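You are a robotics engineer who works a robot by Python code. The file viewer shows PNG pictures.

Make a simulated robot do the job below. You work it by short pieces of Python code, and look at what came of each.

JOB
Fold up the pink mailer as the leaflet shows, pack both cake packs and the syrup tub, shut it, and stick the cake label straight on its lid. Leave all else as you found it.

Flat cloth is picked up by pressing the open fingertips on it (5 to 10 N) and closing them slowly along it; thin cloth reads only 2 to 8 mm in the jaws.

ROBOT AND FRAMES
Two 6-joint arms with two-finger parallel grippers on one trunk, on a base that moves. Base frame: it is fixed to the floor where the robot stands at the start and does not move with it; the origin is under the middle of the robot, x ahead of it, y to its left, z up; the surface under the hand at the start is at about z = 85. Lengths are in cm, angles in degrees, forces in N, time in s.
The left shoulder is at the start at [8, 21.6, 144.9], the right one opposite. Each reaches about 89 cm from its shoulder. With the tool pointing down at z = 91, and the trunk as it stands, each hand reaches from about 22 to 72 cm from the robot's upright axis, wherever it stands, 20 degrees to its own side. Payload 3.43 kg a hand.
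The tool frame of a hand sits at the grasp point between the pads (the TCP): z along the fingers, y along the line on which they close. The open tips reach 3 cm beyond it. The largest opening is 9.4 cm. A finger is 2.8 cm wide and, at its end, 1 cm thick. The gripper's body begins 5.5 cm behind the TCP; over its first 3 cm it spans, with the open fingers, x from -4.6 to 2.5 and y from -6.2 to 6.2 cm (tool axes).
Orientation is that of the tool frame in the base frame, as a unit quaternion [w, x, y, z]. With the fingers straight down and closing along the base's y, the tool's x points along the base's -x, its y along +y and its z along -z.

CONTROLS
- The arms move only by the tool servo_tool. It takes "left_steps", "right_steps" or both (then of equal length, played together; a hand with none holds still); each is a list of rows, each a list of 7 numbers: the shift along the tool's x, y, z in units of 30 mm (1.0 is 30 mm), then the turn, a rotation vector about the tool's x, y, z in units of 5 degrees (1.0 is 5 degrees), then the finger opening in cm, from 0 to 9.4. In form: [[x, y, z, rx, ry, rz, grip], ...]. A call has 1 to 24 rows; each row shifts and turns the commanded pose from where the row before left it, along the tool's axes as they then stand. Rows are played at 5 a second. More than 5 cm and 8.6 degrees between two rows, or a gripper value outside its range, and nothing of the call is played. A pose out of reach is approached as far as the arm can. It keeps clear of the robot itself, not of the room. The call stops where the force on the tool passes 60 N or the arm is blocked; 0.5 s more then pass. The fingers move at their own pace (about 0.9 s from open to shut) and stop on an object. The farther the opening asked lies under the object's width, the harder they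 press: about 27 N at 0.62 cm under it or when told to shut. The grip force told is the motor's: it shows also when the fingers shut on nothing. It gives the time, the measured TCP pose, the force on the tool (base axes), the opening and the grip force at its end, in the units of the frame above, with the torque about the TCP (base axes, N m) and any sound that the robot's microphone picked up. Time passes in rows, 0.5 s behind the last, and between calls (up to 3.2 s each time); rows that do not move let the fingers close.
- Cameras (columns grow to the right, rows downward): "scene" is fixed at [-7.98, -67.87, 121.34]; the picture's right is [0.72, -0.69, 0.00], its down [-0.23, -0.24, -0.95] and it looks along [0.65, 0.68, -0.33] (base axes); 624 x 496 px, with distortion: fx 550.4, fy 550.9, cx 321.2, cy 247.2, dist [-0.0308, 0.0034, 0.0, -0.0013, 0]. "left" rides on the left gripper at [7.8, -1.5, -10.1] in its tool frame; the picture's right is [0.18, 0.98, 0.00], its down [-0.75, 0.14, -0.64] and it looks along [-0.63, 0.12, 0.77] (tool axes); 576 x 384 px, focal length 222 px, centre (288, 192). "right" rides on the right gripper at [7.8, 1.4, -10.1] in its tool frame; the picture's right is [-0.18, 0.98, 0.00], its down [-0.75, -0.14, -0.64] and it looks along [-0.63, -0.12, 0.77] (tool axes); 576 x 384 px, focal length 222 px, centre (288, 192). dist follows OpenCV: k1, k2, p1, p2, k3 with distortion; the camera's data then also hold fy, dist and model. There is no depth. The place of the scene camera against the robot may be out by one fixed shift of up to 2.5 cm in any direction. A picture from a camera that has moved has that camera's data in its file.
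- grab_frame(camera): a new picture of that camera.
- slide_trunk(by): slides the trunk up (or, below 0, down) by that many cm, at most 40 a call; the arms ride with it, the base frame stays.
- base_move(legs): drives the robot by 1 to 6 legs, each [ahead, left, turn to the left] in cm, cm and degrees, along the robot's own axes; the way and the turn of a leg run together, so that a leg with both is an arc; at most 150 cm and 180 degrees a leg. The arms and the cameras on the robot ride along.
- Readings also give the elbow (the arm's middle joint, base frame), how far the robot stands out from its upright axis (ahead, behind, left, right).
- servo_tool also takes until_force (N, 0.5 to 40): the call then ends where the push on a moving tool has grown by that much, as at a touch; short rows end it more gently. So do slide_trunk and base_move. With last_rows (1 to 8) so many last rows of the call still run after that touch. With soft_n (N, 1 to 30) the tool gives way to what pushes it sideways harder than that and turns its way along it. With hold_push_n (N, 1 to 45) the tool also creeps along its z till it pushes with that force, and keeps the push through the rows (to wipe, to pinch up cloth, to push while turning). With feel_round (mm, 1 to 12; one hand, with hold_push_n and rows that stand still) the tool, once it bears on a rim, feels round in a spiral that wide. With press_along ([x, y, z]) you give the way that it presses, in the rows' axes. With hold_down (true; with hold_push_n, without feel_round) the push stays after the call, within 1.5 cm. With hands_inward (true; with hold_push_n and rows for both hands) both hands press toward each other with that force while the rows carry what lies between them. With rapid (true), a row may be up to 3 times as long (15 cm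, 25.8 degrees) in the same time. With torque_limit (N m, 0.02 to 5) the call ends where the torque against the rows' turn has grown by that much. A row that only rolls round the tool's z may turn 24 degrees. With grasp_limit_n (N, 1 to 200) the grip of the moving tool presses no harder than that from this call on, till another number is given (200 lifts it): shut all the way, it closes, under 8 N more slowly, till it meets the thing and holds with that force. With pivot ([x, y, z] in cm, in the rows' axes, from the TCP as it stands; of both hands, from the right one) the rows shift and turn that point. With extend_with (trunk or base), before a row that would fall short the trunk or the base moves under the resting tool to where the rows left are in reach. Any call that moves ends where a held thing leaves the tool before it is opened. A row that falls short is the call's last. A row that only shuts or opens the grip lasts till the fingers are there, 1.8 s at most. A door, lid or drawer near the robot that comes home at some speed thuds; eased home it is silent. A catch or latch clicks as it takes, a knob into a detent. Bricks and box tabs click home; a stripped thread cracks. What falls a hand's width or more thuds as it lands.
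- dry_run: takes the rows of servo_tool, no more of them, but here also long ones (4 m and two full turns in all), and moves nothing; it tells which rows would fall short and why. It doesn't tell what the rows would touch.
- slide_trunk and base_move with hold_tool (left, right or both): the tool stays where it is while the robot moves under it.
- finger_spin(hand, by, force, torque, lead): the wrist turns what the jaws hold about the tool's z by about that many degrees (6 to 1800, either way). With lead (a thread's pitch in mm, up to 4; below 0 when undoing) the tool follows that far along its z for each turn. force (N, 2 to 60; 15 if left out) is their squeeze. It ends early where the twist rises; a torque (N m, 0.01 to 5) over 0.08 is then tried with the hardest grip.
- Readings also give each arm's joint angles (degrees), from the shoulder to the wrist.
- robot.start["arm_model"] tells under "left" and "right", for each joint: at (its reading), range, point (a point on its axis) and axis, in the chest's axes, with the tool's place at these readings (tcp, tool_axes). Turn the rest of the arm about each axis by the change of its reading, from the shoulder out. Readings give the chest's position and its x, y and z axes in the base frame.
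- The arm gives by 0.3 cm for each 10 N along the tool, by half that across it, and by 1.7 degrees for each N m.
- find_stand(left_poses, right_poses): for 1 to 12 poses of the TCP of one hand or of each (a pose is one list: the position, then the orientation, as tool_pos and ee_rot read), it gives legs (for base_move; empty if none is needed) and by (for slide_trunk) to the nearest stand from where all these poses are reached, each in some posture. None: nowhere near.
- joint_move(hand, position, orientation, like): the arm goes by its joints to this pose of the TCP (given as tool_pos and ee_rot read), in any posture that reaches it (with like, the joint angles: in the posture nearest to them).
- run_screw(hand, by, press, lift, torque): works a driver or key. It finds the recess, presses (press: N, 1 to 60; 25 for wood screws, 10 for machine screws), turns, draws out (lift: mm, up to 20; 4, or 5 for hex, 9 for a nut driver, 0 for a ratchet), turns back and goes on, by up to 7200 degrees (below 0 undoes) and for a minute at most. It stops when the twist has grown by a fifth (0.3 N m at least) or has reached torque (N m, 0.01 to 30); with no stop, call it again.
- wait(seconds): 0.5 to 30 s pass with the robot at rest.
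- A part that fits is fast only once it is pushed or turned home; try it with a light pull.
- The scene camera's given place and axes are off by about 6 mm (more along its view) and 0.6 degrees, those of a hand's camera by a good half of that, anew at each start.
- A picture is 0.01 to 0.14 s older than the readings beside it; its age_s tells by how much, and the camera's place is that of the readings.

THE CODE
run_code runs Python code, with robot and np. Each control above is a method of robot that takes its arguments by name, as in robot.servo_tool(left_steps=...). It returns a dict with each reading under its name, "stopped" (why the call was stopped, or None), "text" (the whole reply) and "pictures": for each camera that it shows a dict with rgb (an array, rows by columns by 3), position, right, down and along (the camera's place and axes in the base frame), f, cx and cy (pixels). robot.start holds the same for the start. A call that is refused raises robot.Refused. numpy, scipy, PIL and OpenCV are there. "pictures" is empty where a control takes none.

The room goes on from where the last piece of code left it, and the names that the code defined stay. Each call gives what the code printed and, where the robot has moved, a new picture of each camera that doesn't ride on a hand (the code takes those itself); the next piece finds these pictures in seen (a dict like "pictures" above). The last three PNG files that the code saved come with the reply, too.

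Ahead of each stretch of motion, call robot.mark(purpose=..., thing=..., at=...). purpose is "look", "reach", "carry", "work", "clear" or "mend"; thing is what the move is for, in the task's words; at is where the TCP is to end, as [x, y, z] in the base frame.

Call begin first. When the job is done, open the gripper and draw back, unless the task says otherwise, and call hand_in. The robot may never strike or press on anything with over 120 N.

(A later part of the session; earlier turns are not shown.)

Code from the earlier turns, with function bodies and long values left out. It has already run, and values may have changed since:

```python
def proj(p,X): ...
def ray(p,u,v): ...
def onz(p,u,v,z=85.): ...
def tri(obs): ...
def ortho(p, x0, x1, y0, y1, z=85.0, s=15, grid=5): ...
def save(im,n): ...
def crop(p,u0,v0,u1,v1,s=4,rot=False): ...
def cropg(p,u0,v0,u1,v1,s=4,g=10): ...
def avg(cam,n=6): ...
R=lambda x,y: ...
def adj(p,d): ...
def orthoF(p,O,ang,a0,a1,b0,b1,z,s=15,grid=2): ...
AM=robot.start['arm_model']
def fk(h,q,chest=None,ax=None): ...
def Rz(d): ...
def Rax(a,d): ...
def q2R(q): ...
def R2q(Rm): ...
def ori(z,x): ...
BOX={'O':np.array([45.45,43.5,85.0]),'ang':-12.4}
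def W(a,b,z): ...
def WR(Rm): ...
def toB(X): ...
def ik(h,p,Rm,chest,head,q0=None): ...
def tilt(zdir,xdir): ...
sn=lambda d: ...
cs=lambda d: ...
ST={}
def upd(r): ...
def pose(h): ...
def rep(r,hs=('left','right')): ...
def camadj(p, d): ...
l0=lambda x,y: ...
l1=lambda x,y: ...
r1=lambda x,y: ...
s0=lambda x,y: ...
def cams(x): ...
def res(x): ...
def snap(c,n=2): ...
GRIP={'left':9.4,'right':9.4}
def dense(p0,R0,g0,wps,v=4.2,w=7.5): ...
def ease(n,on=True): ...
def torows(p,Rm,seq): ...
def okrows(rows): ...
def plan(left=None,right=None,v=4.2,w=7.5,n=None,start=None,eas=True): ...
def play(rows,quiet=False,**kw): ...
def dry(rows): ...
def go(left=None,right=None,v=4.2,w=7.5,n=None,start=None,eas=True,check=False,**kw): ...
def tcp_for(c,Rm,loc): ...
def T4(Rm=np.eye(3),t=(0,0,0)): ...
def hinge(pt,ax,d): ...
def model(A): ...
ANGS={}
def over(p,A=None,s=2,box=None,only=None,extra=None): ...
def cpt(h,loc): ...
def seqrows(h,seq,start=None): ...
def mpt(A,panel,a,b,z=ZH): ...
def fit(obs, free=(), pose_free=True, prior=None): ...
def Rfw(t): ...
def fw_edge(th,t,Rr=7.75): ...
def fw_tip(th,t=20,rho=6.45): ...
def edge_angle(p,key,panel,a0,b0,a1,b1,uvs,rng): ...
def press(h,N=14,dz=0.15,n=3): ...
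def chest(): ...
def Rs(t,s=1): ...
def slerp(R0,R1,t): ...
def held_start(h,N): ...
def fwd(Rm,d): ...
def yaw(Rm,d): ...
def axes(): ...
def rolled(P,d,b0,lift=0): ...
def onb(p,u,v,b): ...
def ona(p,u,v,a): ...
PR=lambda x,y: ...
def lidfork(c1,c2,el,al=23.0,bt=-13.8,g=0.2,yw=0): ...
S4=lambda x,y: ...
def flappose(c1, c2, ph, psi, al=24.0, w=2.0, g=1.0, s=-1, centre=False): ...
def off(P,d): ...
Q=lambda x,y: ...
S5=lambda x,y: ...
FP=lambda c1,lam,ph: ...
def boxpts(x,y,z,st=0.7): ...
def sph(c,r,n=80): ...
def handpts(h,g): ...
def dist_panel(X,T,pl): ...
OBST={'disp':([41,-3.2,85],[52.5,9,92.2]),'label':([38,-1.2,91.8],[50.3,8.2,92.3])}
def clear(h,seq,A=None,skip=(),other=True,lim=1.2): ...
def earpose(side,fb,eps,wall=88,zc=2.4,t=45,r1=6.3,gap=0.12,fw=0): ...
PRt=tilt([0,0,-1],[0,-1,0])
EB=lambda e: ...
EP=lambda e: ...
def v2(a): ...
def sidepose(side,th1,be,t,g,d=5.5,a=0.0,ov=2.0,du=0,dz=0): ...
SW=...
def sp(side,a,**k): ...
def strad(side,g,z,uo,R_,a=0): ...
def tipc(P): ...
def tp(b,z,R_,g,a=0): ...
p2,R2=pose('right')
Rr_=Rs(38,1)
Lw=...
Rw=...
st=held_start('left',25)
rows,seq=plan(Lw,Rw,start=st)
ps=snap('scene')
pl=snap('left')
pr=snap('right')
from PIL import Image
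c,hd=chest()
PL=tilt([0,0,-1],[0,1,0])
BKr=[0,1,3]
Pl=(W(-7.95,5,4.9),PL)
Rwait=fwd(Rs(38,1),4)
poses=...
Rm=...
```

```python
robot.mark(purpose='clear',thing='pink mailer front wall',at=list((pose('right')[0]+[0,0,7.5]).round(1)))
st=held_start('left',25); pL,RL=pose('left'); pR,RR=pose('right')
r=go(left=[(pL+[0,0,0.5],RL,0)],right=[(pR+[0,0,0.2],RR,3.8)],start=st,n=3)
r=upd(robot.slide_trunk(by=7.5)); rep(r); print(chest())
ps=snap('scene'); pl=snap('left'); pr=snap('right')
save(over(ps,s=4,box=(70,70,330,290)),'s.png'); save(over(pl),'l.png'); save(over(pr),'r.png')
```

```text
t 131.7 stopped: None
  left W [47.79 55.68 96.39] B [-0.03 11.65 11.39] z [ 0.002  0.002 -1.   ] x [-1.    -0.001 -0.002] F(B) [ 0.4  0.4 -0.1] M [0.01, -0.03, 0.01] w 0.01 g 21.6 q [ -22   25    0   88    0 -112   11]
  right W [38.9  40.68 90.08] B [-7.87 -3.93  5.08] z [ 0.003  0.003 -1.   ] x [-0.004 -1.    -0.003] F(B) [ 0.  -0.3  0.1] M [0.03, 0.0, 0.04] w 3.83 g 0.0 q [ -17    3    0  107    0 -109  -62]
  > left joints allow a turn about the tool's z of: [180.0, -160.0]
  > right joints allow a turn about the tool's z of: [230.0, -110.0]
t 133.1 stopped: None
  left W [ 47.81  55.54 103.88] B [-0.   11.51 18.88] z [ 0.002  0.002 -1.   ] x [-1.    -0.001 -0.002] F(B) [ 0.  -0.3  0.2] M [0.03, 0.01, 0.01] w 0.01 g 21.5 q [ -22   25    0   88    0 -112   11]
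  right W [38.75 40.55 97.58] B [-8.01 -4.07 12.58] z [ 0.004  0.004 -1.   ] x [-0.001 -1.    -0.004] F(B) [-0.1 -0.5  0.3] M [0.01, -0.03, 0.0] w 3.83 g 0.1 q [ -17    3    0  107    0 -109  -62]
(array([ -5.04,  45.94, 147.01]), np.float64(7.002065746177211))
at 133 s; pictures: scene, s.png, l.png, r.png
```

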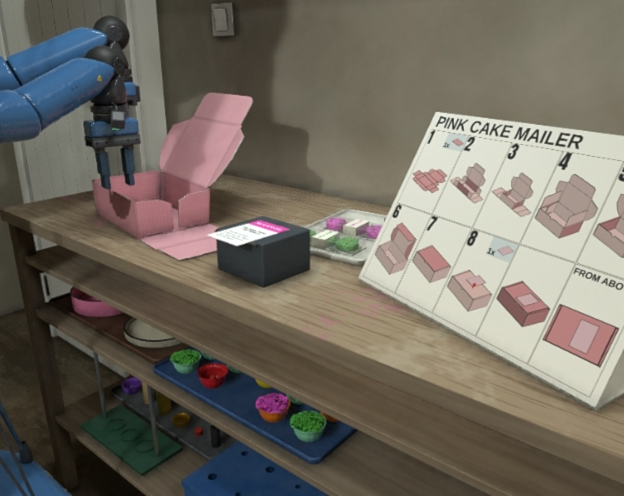

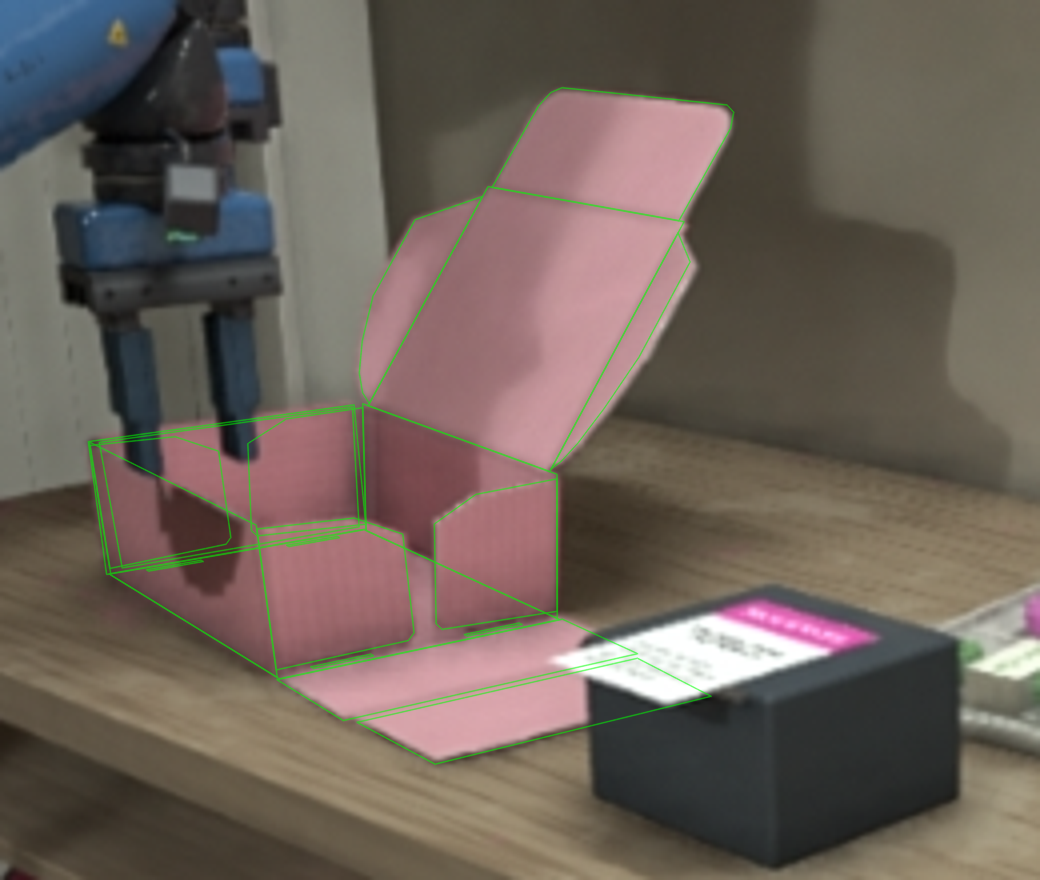

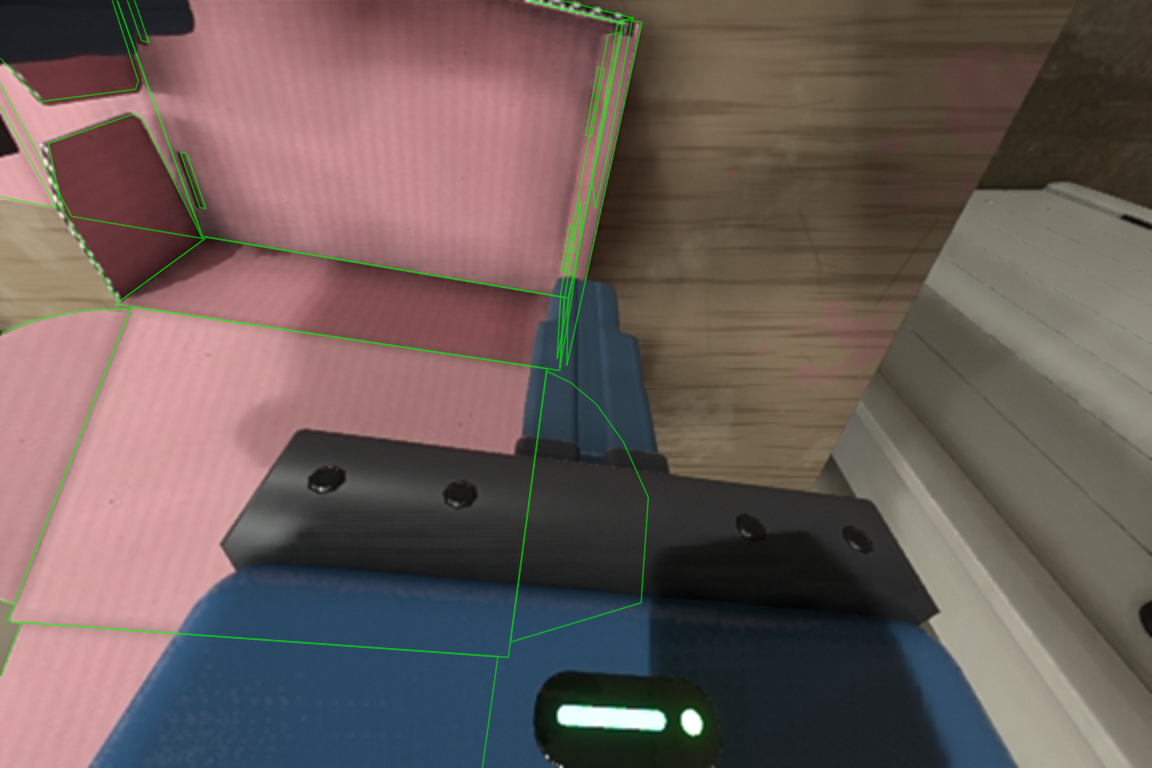

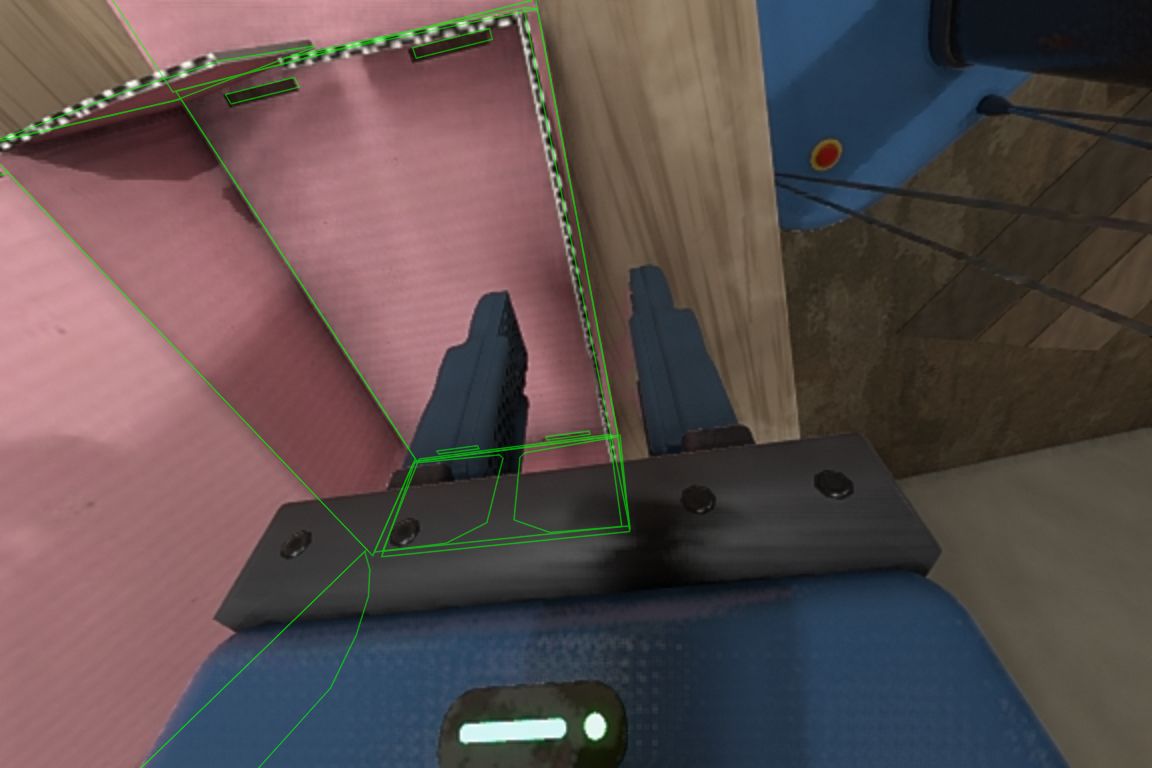

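```python
Lw=[(W(-4,9.5,16),slerp(pose('left')[1],PL,0.45),2),(W(-7.95,5.6,12.4),PL,3.8),(W(-7.95,5,9),PL,3.8),(W(-7.95,5,4.9),PL,3.8)]
Rmid=slerp(PRt,Rwait,0.5)
Rw=[(W(-5,-17,14),Rmid,1.5),(W(-1.5,-27,12.2),slerp(PRt,Rwait,0.87),0),(tcp_for(W(0,-29.5,7.0),Rwait,BKr),Rwait,0)]
rows,seq=plan(Lw,Rw)
clear('left',seq['left'],other=seq['right']); clear('right',seq['right'],other=seq['left'])
dry(rows)
```

```text
CLEAR left {}
CLEAR right {}
DRY 15 every row is in reach
at 133 s; pictures: scene
```

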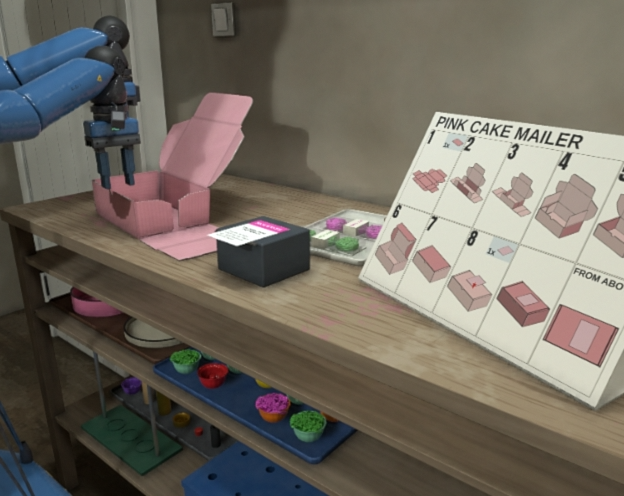

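```python
robot.mark(purpose='reach',thing='pink mailer front wall and right side wall',at=list(W(-7.95,5,4.9).round(1)))
r=play(rows)
ps=snap('scene'); pl=snap('left'); pr=snap('right')
save(over(ps,s=4,box=(70,70,330,290)),'s.png'); save(over(pl),'l.png'); save(crop(pr,0,0,576,384,2),'r.png')
PRW=pr
```

```text
t 136.8 stopped: None
  left W [39.44 49.81 89.98] B [-7.96  5.22  4.98] z [ 0.    -0.003 -1.   ] x [ 0.004  1.    -0.003] F(B) [-0.5 -0.2 -0.6] M [0.01, 0.0, 0.0] w 3.78 g 0.0 q [-32  12   0  81   0 -93 -69]
  right W [44.61 12.12 93.85] B [ -0.22 -32.03   8.85] z [ 0.057  0.618 -0.785] x [-0.997  0.001 -0.071] F(B) [-0.6 -0.   0.2] M [0.02, -0.03, -0.03] w 0.02 g 20.7 q [  42   16    0   74   36 -106  -27]
  > left joints allow a turn about the tool's z of: [100.0, -240.0]
  > right joints allow a turn about the tool's z of: [200.0, -140.0]
at 137 s; pictures: scene, s.png, l.png, r.png
```

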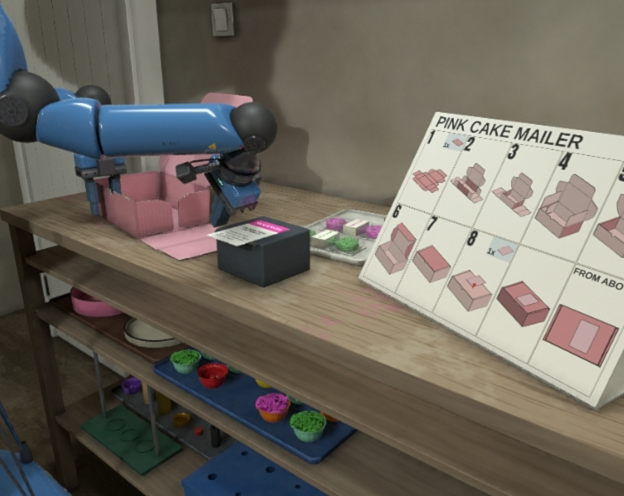

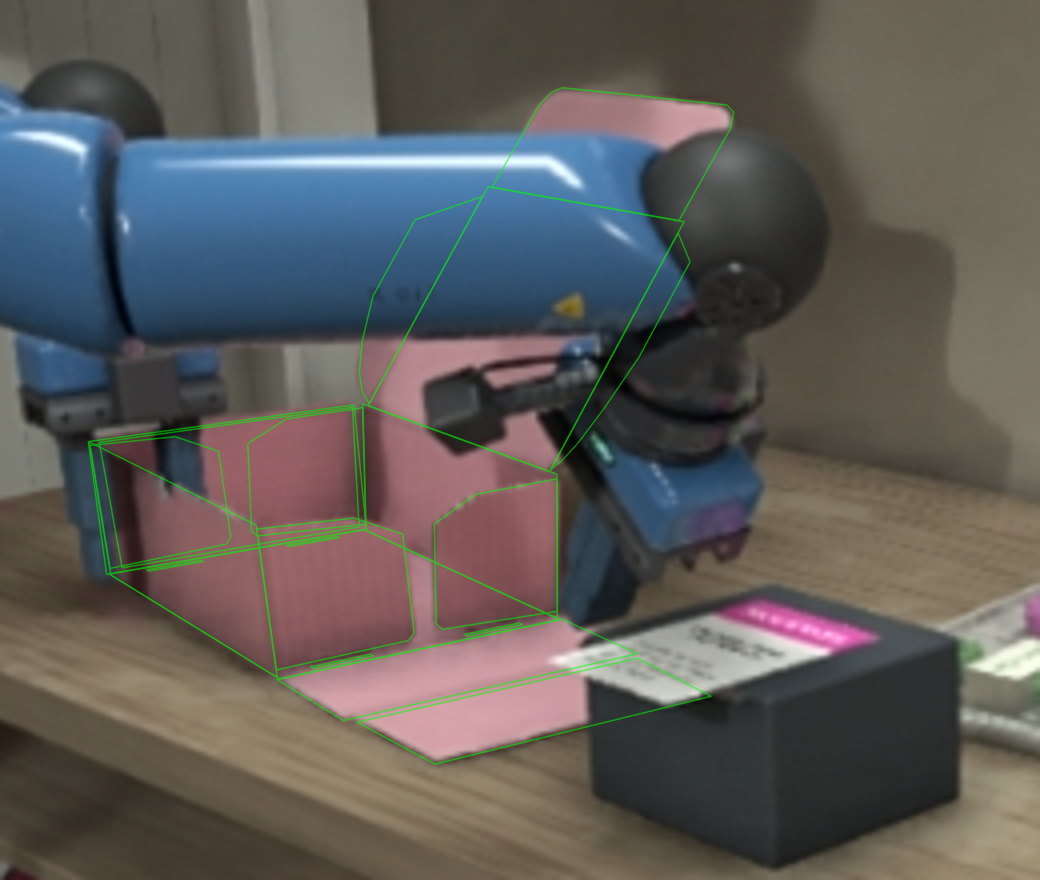

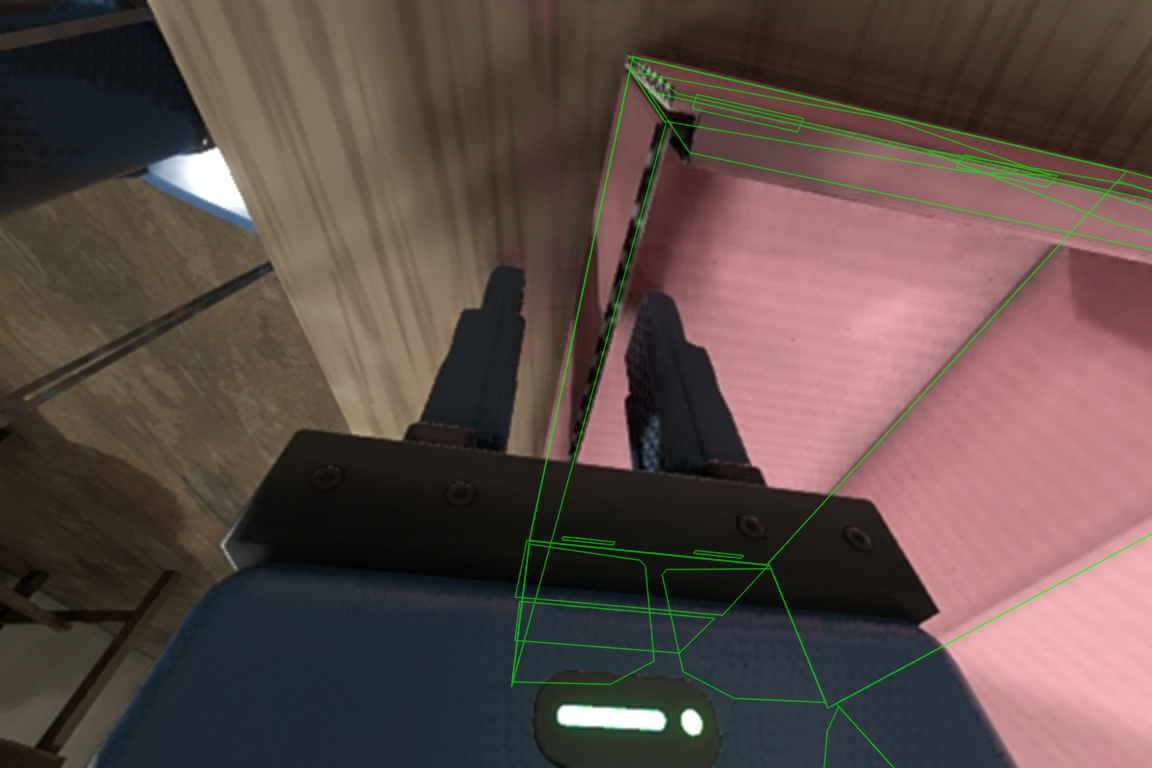

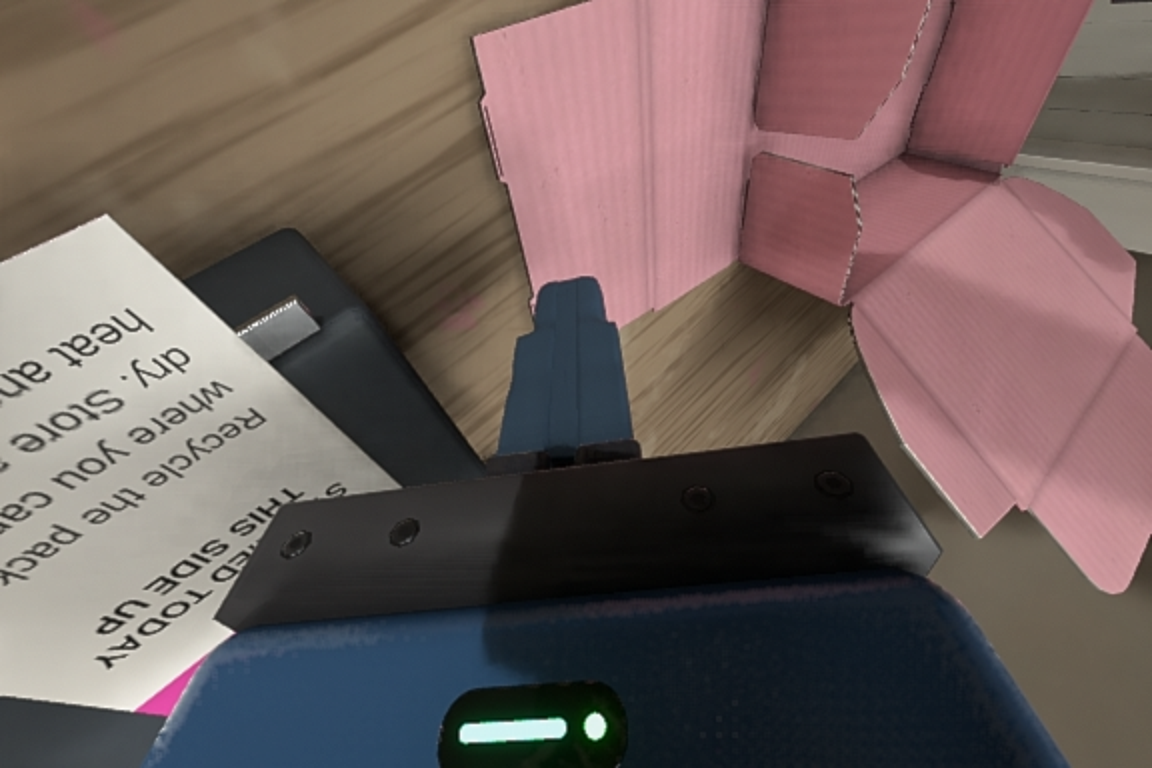

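```python
pr=snap('right',6); pl=snap('left',4)
save(over(pr,s=7,box=(420,0,576,120),only=['iL','slotL1','slotL-1','base','oL']),'a.png'); save(crop(pr,420,0,576,120,7),'b.png'); save(crop(pl,300,10,576,160,4),'c.png')
for uv in [(477,0),(466,40),(454,76)]: print(toB(onz(pr,*uv,85.22)).round(2))
```

```text
[-2.65 11.62  0.22]
[ 2.58 12.67  0.22]
[ 8.2  12.83  0.22]
at 137 s; pictures: a.png, b.png, c.png
```

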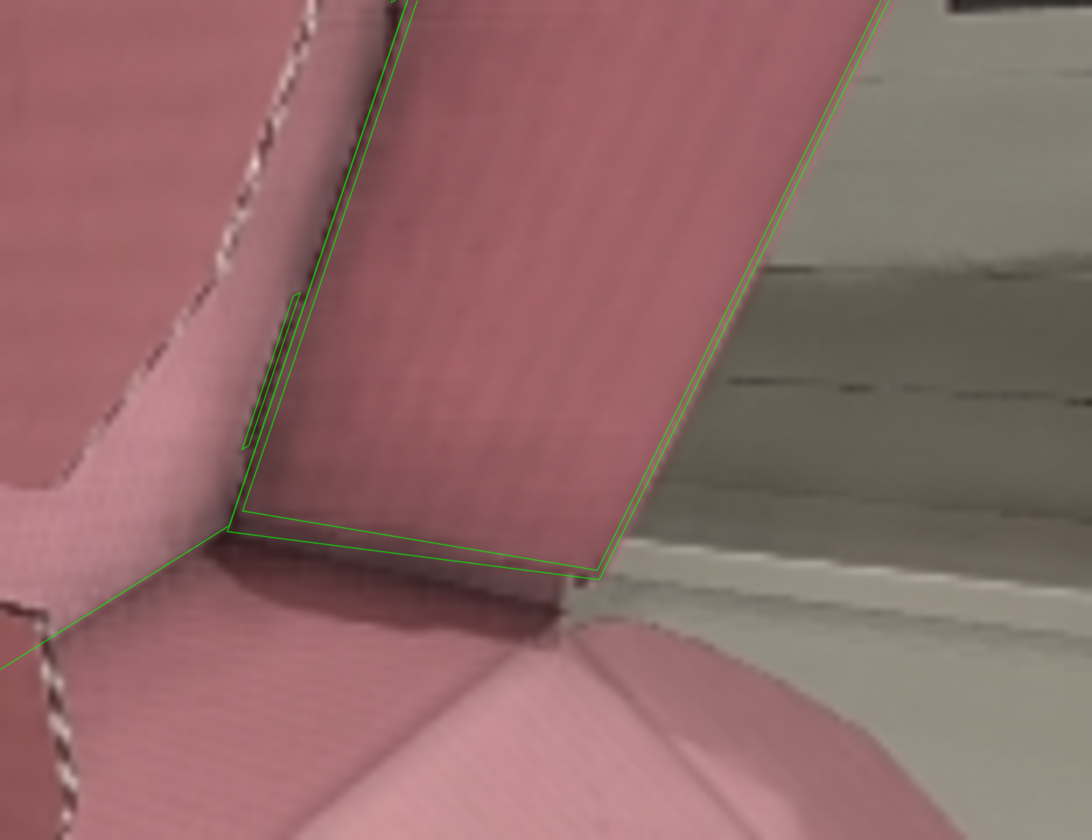

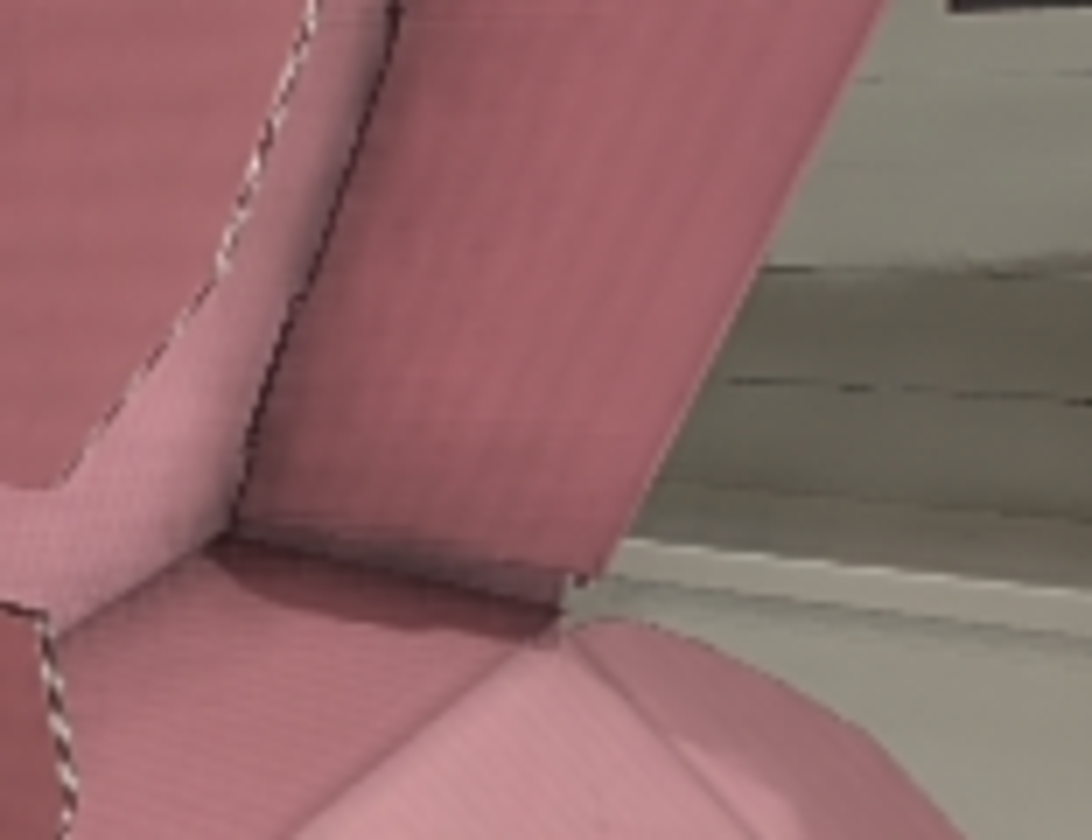

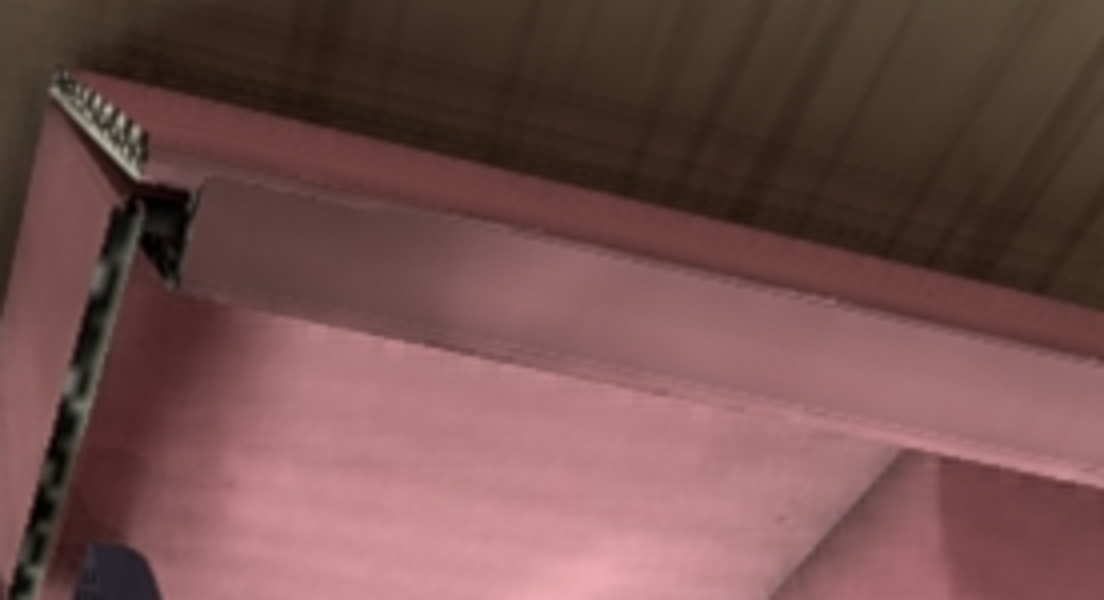

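```python
robot.mark(purpose='work',thing='pink mailer: tip it to lift the right side wall',at=list(rolled(pose('left'),-13,12.46,0.1)[0].round(1)))
r=play({'left':[[0,0,0,0,0,0,0.0]]},quiet=True); rep(r,['left'])
PIN=(W(-7.97,5.2,4.97),PL)
r=go(left=[(*rolled(PIN,d,12.46,0.1),0) for d in (-4.5,-9,-13)],n=5)
ps=snap('scene'); pr=snap('right')
def rollpoly(d,names):
    Rr=Rax(axes()[0],d); c=W(0,12.46,0); M=model(ANGS)
    return [np.array([c+Rr@(W(*x)-c)+[0,0,0.1] for x in M[n][1]]) for n in names]
ex=rollpoly(-13,['iR','oR','f','beR','feR','l','lfR'])
save(over(ps,s=4,box=(70,70,330,290),only=['none'],extra=ex),'s.png'); save(over(pr,only=['none'],extra=ex),'r.png')
```

```text
t 137.6 stopped: None
  left W [39.4  49.84 90.09] B [-8.    5.24  5.09] z [ 0.003 -0.003 -1.   ] x [ 0.002  1.    -0.003] F(B) [-0.4  1.4  0.2] M [0.0, -0.09, 0.0] w 0.73 g 27.1 q [-32  12   0  81   0 -93 -69]
  > left joints allow a turn about the tool's z of: [100.0, -240.0]
t 139.1 stopped: None
  left W [39.51 50.89 91.46] B [-7.96  6.3   6.46] z [-0.004 -0.217 -0.976] x [ 0.004  0.976 -0.217] F(B) [-0.5 -1.1  0.4] M [0.11, -0.12, 0.0] w 0.71 g 27.2 q [-25  10   0  86  12 -93 -75]
  right W [44.63 12.11 93.83] B [ -0.2  -32.04   8.83] z [ 0.057  0.618 -0.785] x [-0.997  0.001 -0.071] F(B) [-0.6 -0.1 -0.4] M [-0.04, 0.0, 0.0] w 0.02 g 20.9 q [  42   16    0   74   36 -106  -27]
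  > left joints allow a turn about the tool's z of: [90.0, -240.0]
at 139 s; pictures: scene, s.png, r.png
```

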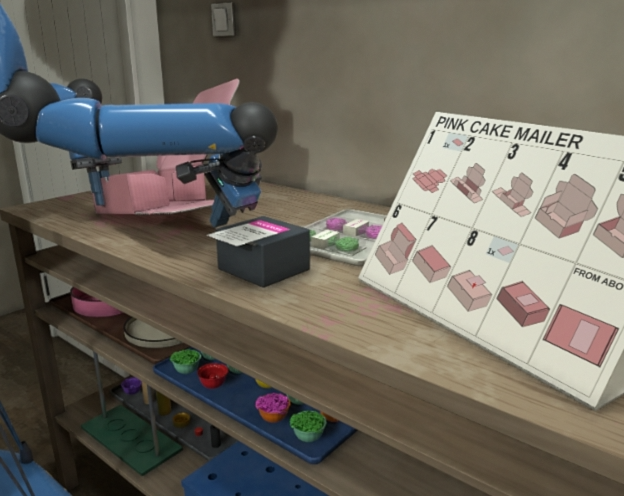

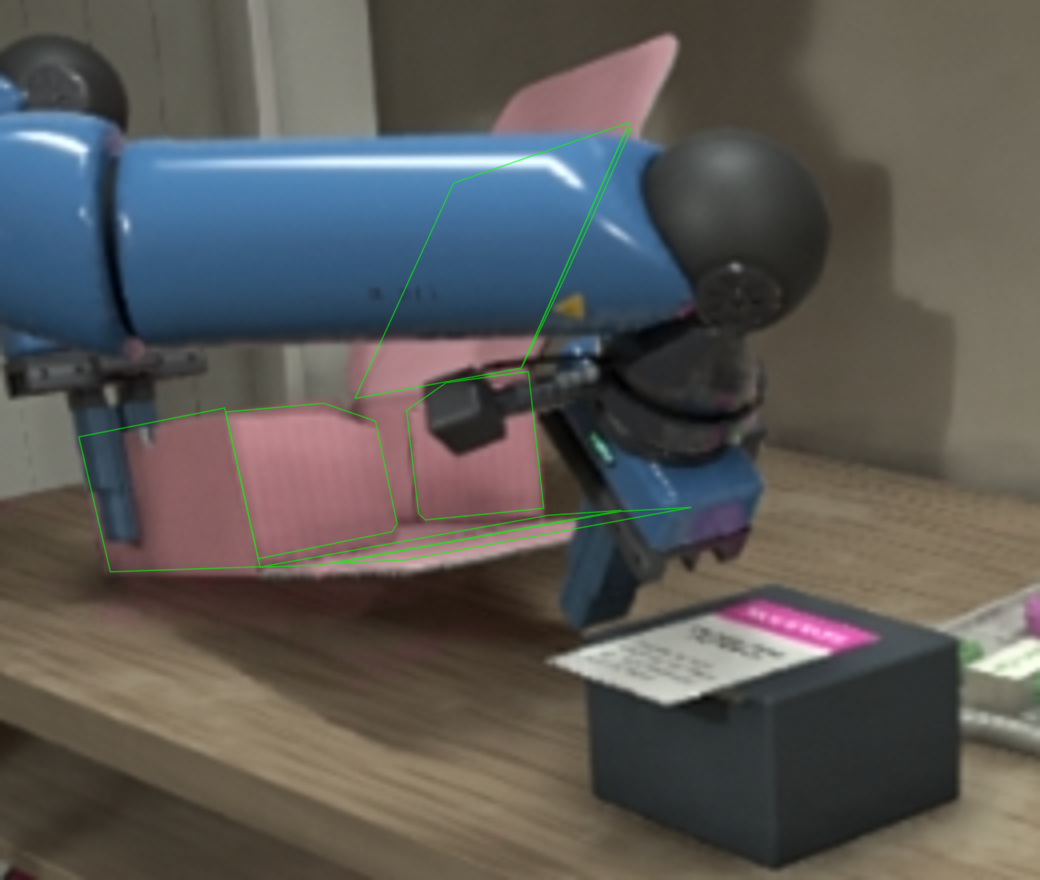

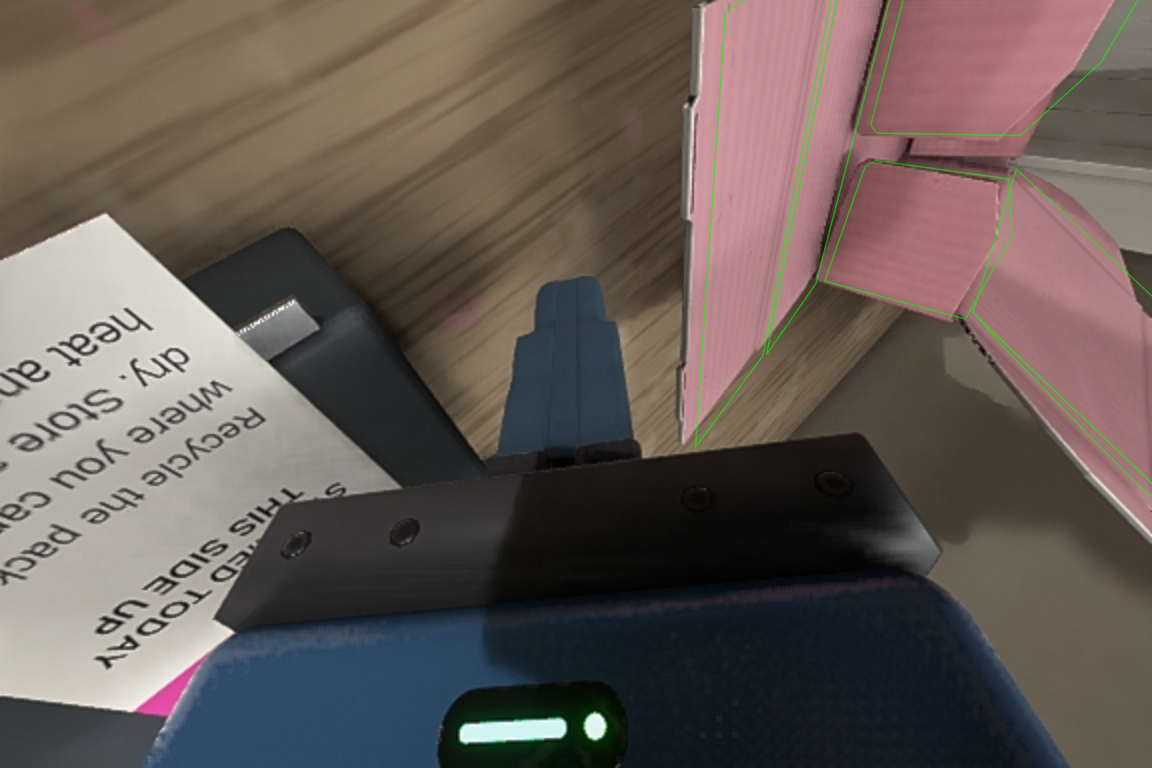

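```python
print(onb(pr,345,140,-27.45).round(2), onb(pr,347,2,-27.45).round(2), onb(pr,341.5,221,-27.45).round(2))
print(cpt('right',BKr).round(2))
def side_A(a): 
    A=dict(ANGS); A['oR']=a[0]; A['iR']=a[1]; return A
for a in [(26,22,38,0)]+SW:
    P_=sp(-1,a); print(a,toB(P_[0]).round(2),'corner',toB(P_[0]+P_[1]@np.array([0,1+a[3]/2,3])).round(2),'edge',mpt(side_A(a),'iR',0,-28.3).round(2))
    clear('right',[P_],A=side_A(a),other=True)
```

```text
[ -0.85 -27.45   8.93] [ -7.48 -27.45   8.74] [  7.2  -27.45   8.9 ]
[ -0.07 -29.4    7.09]
(26, 22, 38, 0) [-2.000e-02 -2.644e+01  9.620e+00] corner [ -0.   -23.8    7.87] edge [  0.   -24.91   9.49]
CLEAR right {('fing', 'iR'): (0.13, 0)}
(17, 12, 40, 0) [  0.   -28.48   6.32] corner [  0.   -25.79   4.67] edge [  0.   -26.97   6.28]
CLEAR right {('fing', 'iR'): (0.13, 0), ('body', 'disp'): (0.0, 0), ('body', 'label'): (0.0, 0)}
(25, 24, 40, 0) [ -0.03 -26.4    9.53] corner [ -0.   -23.71   7.88] edge [  0.   -24.87   9.45]
CLEAR right {('fing', 'iR'): (0.12, 0)}
(36, 27, 38, 0) [ -0.13 -24.16  11.57] corner [-2.000e-02 -2.152e+01  9.820e+00] edge [  0.   -22.51  11.87]
CLEAR right {('fing', 'iR'): (0.01, 0)}
(48, 29, 36, 1) [ -0.16 -22.06  13.22] corner [ -0.03 -19.09  11.68] edge [  0.   -19.58  13.79]
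CLEAR right {('fing', 'iR'): (0.0, 0)}
(62, 31, 33, 3) [ -0.12 -19.58  14.24] corner [ -0.02 -15.85  13.09] edge [  0.   -15.79  15.13]
CLEAR right {('fing', 'iR'): (0.03, 0)}
(76, 33, 29, 5) [ -0.1  -16.89  14.52] corner [ -0.02 -12.38  13.6 ] edge [  0.   -11.8   15.43]
CLEAR right {('fing', 'iR'): (0.01, 0)}
(89, 37, 26, 6.6) [ -0.09 -14.12  13.97] corner [-0.02 -8.94 13.16] edge [ 0.   -7.91 14.62]
CLEAR right {('fing', 'iR'): (0.01, 0)}
(90, 55, 23, 6.8) [ -0.11 -12.54  12.95] corner [-0.02 -7.32 11.91] edge [ 0.   -5.95 12.82]
CLEAR right {('fing', 'iR'): (0.01, 0)}
(90, 73, 21, 6.8) [ -0.07 -11.75  11.56] corner [-1.000e-02 -6.570e+00  1.034e+01] edge [ 0.   -4.84 10.67]
CLEAR right {('fing', 'iR'): (0.05, 0)}
(90, 92, 19, 6.6) [ -0.   -11.28  10.14] corner [-0.   -6.24  8.7 ] edge [ 0.   -4.44  8.16]
CLEAR right {('fing', 'feR'): (1.11, 0), ('fing', 'beR'): (0.83, 0), ('fing', 'oR'): (1.07, 0), ('fing', 'iR'): (0.12, 0)}
(90, 110, 15, 5.8) [  0.   -10.94   9.  ] corner [ 0.   -6.39  7.11] edge [ 0.   -4.82  5.79]
CLEAR right {('fing', 'feR'): (0.65, 0), ('fing', 'beR'): (0.37, 0), ('fing', 'oR'): (0.61, 0), ('fing', 'iR'): (0.12, 0)}
(90, 128, 10, 4.8) [  0.   -10.87   7.99] corner [ 0.   -7.    5.63] edge [ 0.   -5.9   3.67]
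CLEAR right {('fing', 'feR'): (0.4, 0), ('fing', 'beR'): (0.12, 0), ('fing', 'oR'): (0.37, 0), ('fing', 'iR'): (0.12, 0)}
(90, 145, 5, 3.7) [ -0.   -11.04   7.21] corner [-0.   -7.94  4.47] edge [ 0.   -7.46  2.06]
CLEAR right {('fing', 'feR'): (0.31, 0), ('fing', 'beR'): (0.03, 0), ('fing', 'oR'): (0.27, 0), ('fing', 'iR'): (0.12, 0)}
(90, 160, 2, 2.6) [  0.   -11.39   6.66] corner [ 0.   -8.99  3.74] edge [ 0.   -9.16  1.08]
CLEAR right {('fing', 'feR'): (0.28, 0), ('fing', 'beR'): (0.0, 0), ('fing', 'oR'): (0.24, 0), ('fing', 'iR'): (0.12, 0)}
(90, 172, 0, 1.7) [ -0.   -11.78   6.38] corner [ 0.   -9.93  3.38] edge [  0.   -10.66   0.64]
CLEAR right {('fing', 'feR'): (0.31, 0), ('fing', 'beR'): (0.04, 0), ('fing', 'oR'): (0.28, 0), ('fing', 'iR'): (0.12, 0)}
at 139 s; pictures: none, as the robot has not moved
```

```python
Pu=(tcp_for(W(0,-26.05,7.15),Rwait,BKr),Rwait,0)
P1_=sp(-1,(26,22,38,0)); P2_=sp(-1,(36,27,38,0))
pR,RR=pose('right')
def lerp(P,Q,t): return (P[0]+(Q[0]-P[0])*t,slerp(P[1],Q[1],t),P[2]+(Q[2]-P[2])*t)
P0_=(pR,RR,0)
sR=[lerp(P0_,Pu,t) for t in (0.3,0.75,1.0)]+[lerp(Pu,P1_,t) for t in (0.15,0.38,0.62,0.85,1.0)]+[lerp(P1_,P2_,t) for t in (0.5,1.0)]
sL=[(*rolled(PIN,-13,12.46,0.1),0)]*3+[(*rolled(PIN,-13*(1-t),12.46,0.1*(1-t)),0) for t in (0.15,0.38,0.62,0.85,1.0)]+[(PIN[0]-[0,0,0.05],PIN[1],0)]*2
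clear('right',sR,A={},other=sL,lim=1.5)
robot.mark(purpose='work',thing='pink mailer right side wall',at=list(P2_[0].round(1)))
r=play({'left':seqrows('left',sL),'right':seqrows('right',sR)})
ps=snap('scene'); pr=snap('right'); pl=snap('left')
A=side_A((36,27))
save(over(ps,A,s=4,box=(70,70,330,290)),'s.png'); save(over(pr,A),'r.png')
```

```text
CLEAR right {}
t 141.5 stopped: None
  left W [39.38 49.99 89.97] B [-8.03  5.39  4.97] z [-0.004 -0.002 -1.   ] x [-0.005  1.    -0.002] F(B) [-0.1  2.4  1. ] M [0.26, -0.08, 0.14] w 0.71 g 27.2 q [-32  13   0  81   0 -93 -69]
  right W [45.1  19.99 96.47] B [ -0.27 -24.14  11.47] z [ 0.05   0.61  -0.791] x [-0.998  0.005 -0.06 ] F(B) [-0.  -2.3  0.7] M [-0.02, 0.01, -0.04] w 0.02 g 21.5 q [  32   10    0   88   38 -106  -14]
  > left joints allow a turn about the tool's z of: [100.0, -240.0]
  > right joints allow a turn about the tool's z of: [180.0, -150.0]
at 142 s; pictures: scene, s.png, r.png
```

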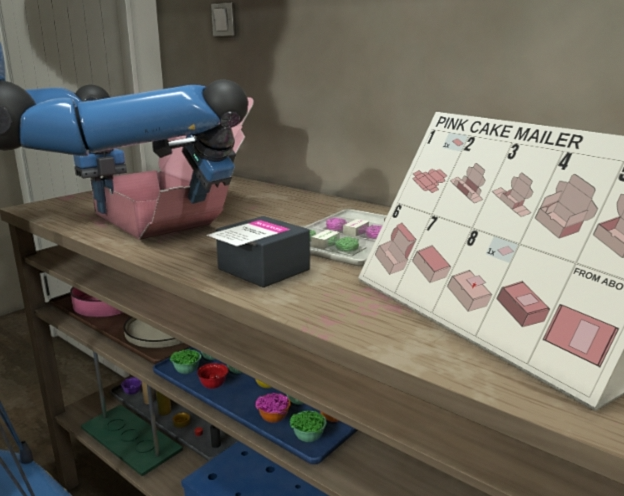

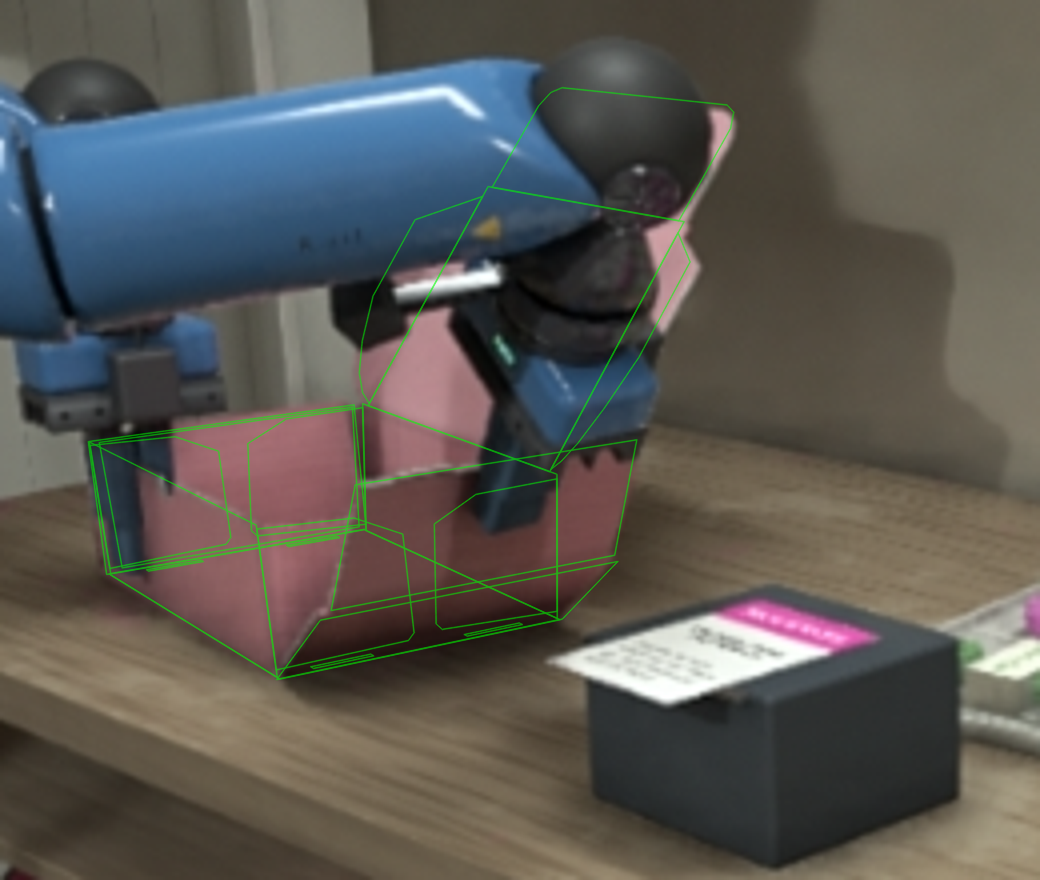

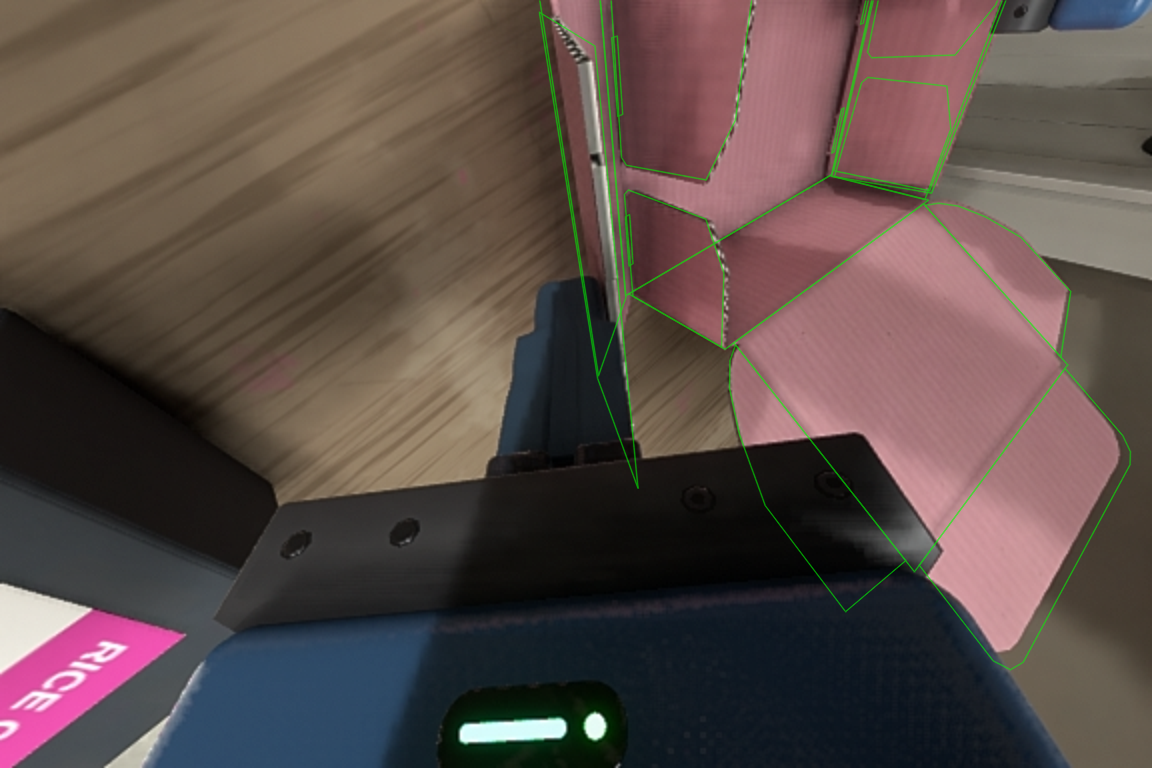

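```python
ks=[(48,29,36,1),(62,31,33,3),(76,33,29,5),(89,37,26,6.6),(90,55,23,6.8),(90,73,21,6.8),(90,92,19,6.6)]
ds=[5.6,5.7,5.9,6.2,6.5,6.7,6.8]
wp=[sp(-1,a,d=d) for a,d in zip(ks,ds)]
for a,w_ in zip(ks,wp): 
    print(a,toB(w_[0]).round(2)); clear('right',[w_],A=side_A(a),other=True,lim=0.8)
robot.mark(purpose='work',thing='pink mailer right side wall',at=list(wp[-1][0].round(1)))
r=go(right=wp,v=2.2,w=5)
ps=snap('scene'); pr=snap('right'); pl=snap('left')
A=side_A((90,92))
save(over(ps,A,s=6,box=(90,120,250,250)),'s.png'); save(over(pr,A),'r.png'); save(crop(pr,0,0,576,384,2),'r2.png')
```

```text
(48, 29, 36, 1) [ -0.16 -22.09  13.32]
CLEAR right {('fing', 'iR'): (0.0, 0)}
(62, 31, 33, 3) [ -0.12 -19.57  14.44]
CLEAR right {('fing', 'iR'): (0.03, 0)}
(76, 33, 29, 5) [ -0.1  -16.76  14.9 ]
CLEAR right {('fing', 'iR'): (0.01, 0)}
(89, 37, 26, 6.6) [ -0.09 -13.71  14.53]
CLEAR right {('fing', 'iR'): (0.01, 0)}
(90, 55, 23, 6.8) [ -0.11 -11.72  13.53]
CLEAR right {('fing', 'iR'): (0.01, 0)}
(90, 73, 21, 6.8) [ -0.07 -10.61  11.91]
CLEAR right {('fing', 'oR'): (0.35, 0), ('fing', 'iR'): (0.05, 0)}
(90, 92, 19, 6.6) [-0.   -9.98 10.09]
CLEAR right {('fing', 'feR'): (0.01, 0), ('fing', 'beR'): (0.03, 0), ('fing', 'oR'): (0.06, 0), ('fing', 'iR'): (0.12, 0)}
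t 143.7 stopped: None
  left W [39.37 49.97 89.97] B [-8.04  5.37  4.97] z [-0.003 -0.003 -1.   ] x [-0.006  1.    -0.003] F(B) [0.1 1.5 0.7] M [0.08, -0.01, 0.11] w 0.71 g 26.8 q [-32  12   0  81   0 -93 -69]
  right W [46.41 34.05 95.27] B [  0.07 -10.03  10.27] z [ 0.001  0.328 -0.945] x [-1.    -0.009 -0.004] F(B) [ 0.7 -0.1  1.9] M [0.05, 0.02, 0.0] w 6.65 g 0.1 q [  4   8   0  94  19 -99  10]
  > right joints allow a turn about the tool's z of: [160.0, -180.0]
at 144 s; pictures: scene, s.png, r.png, r2.png
```

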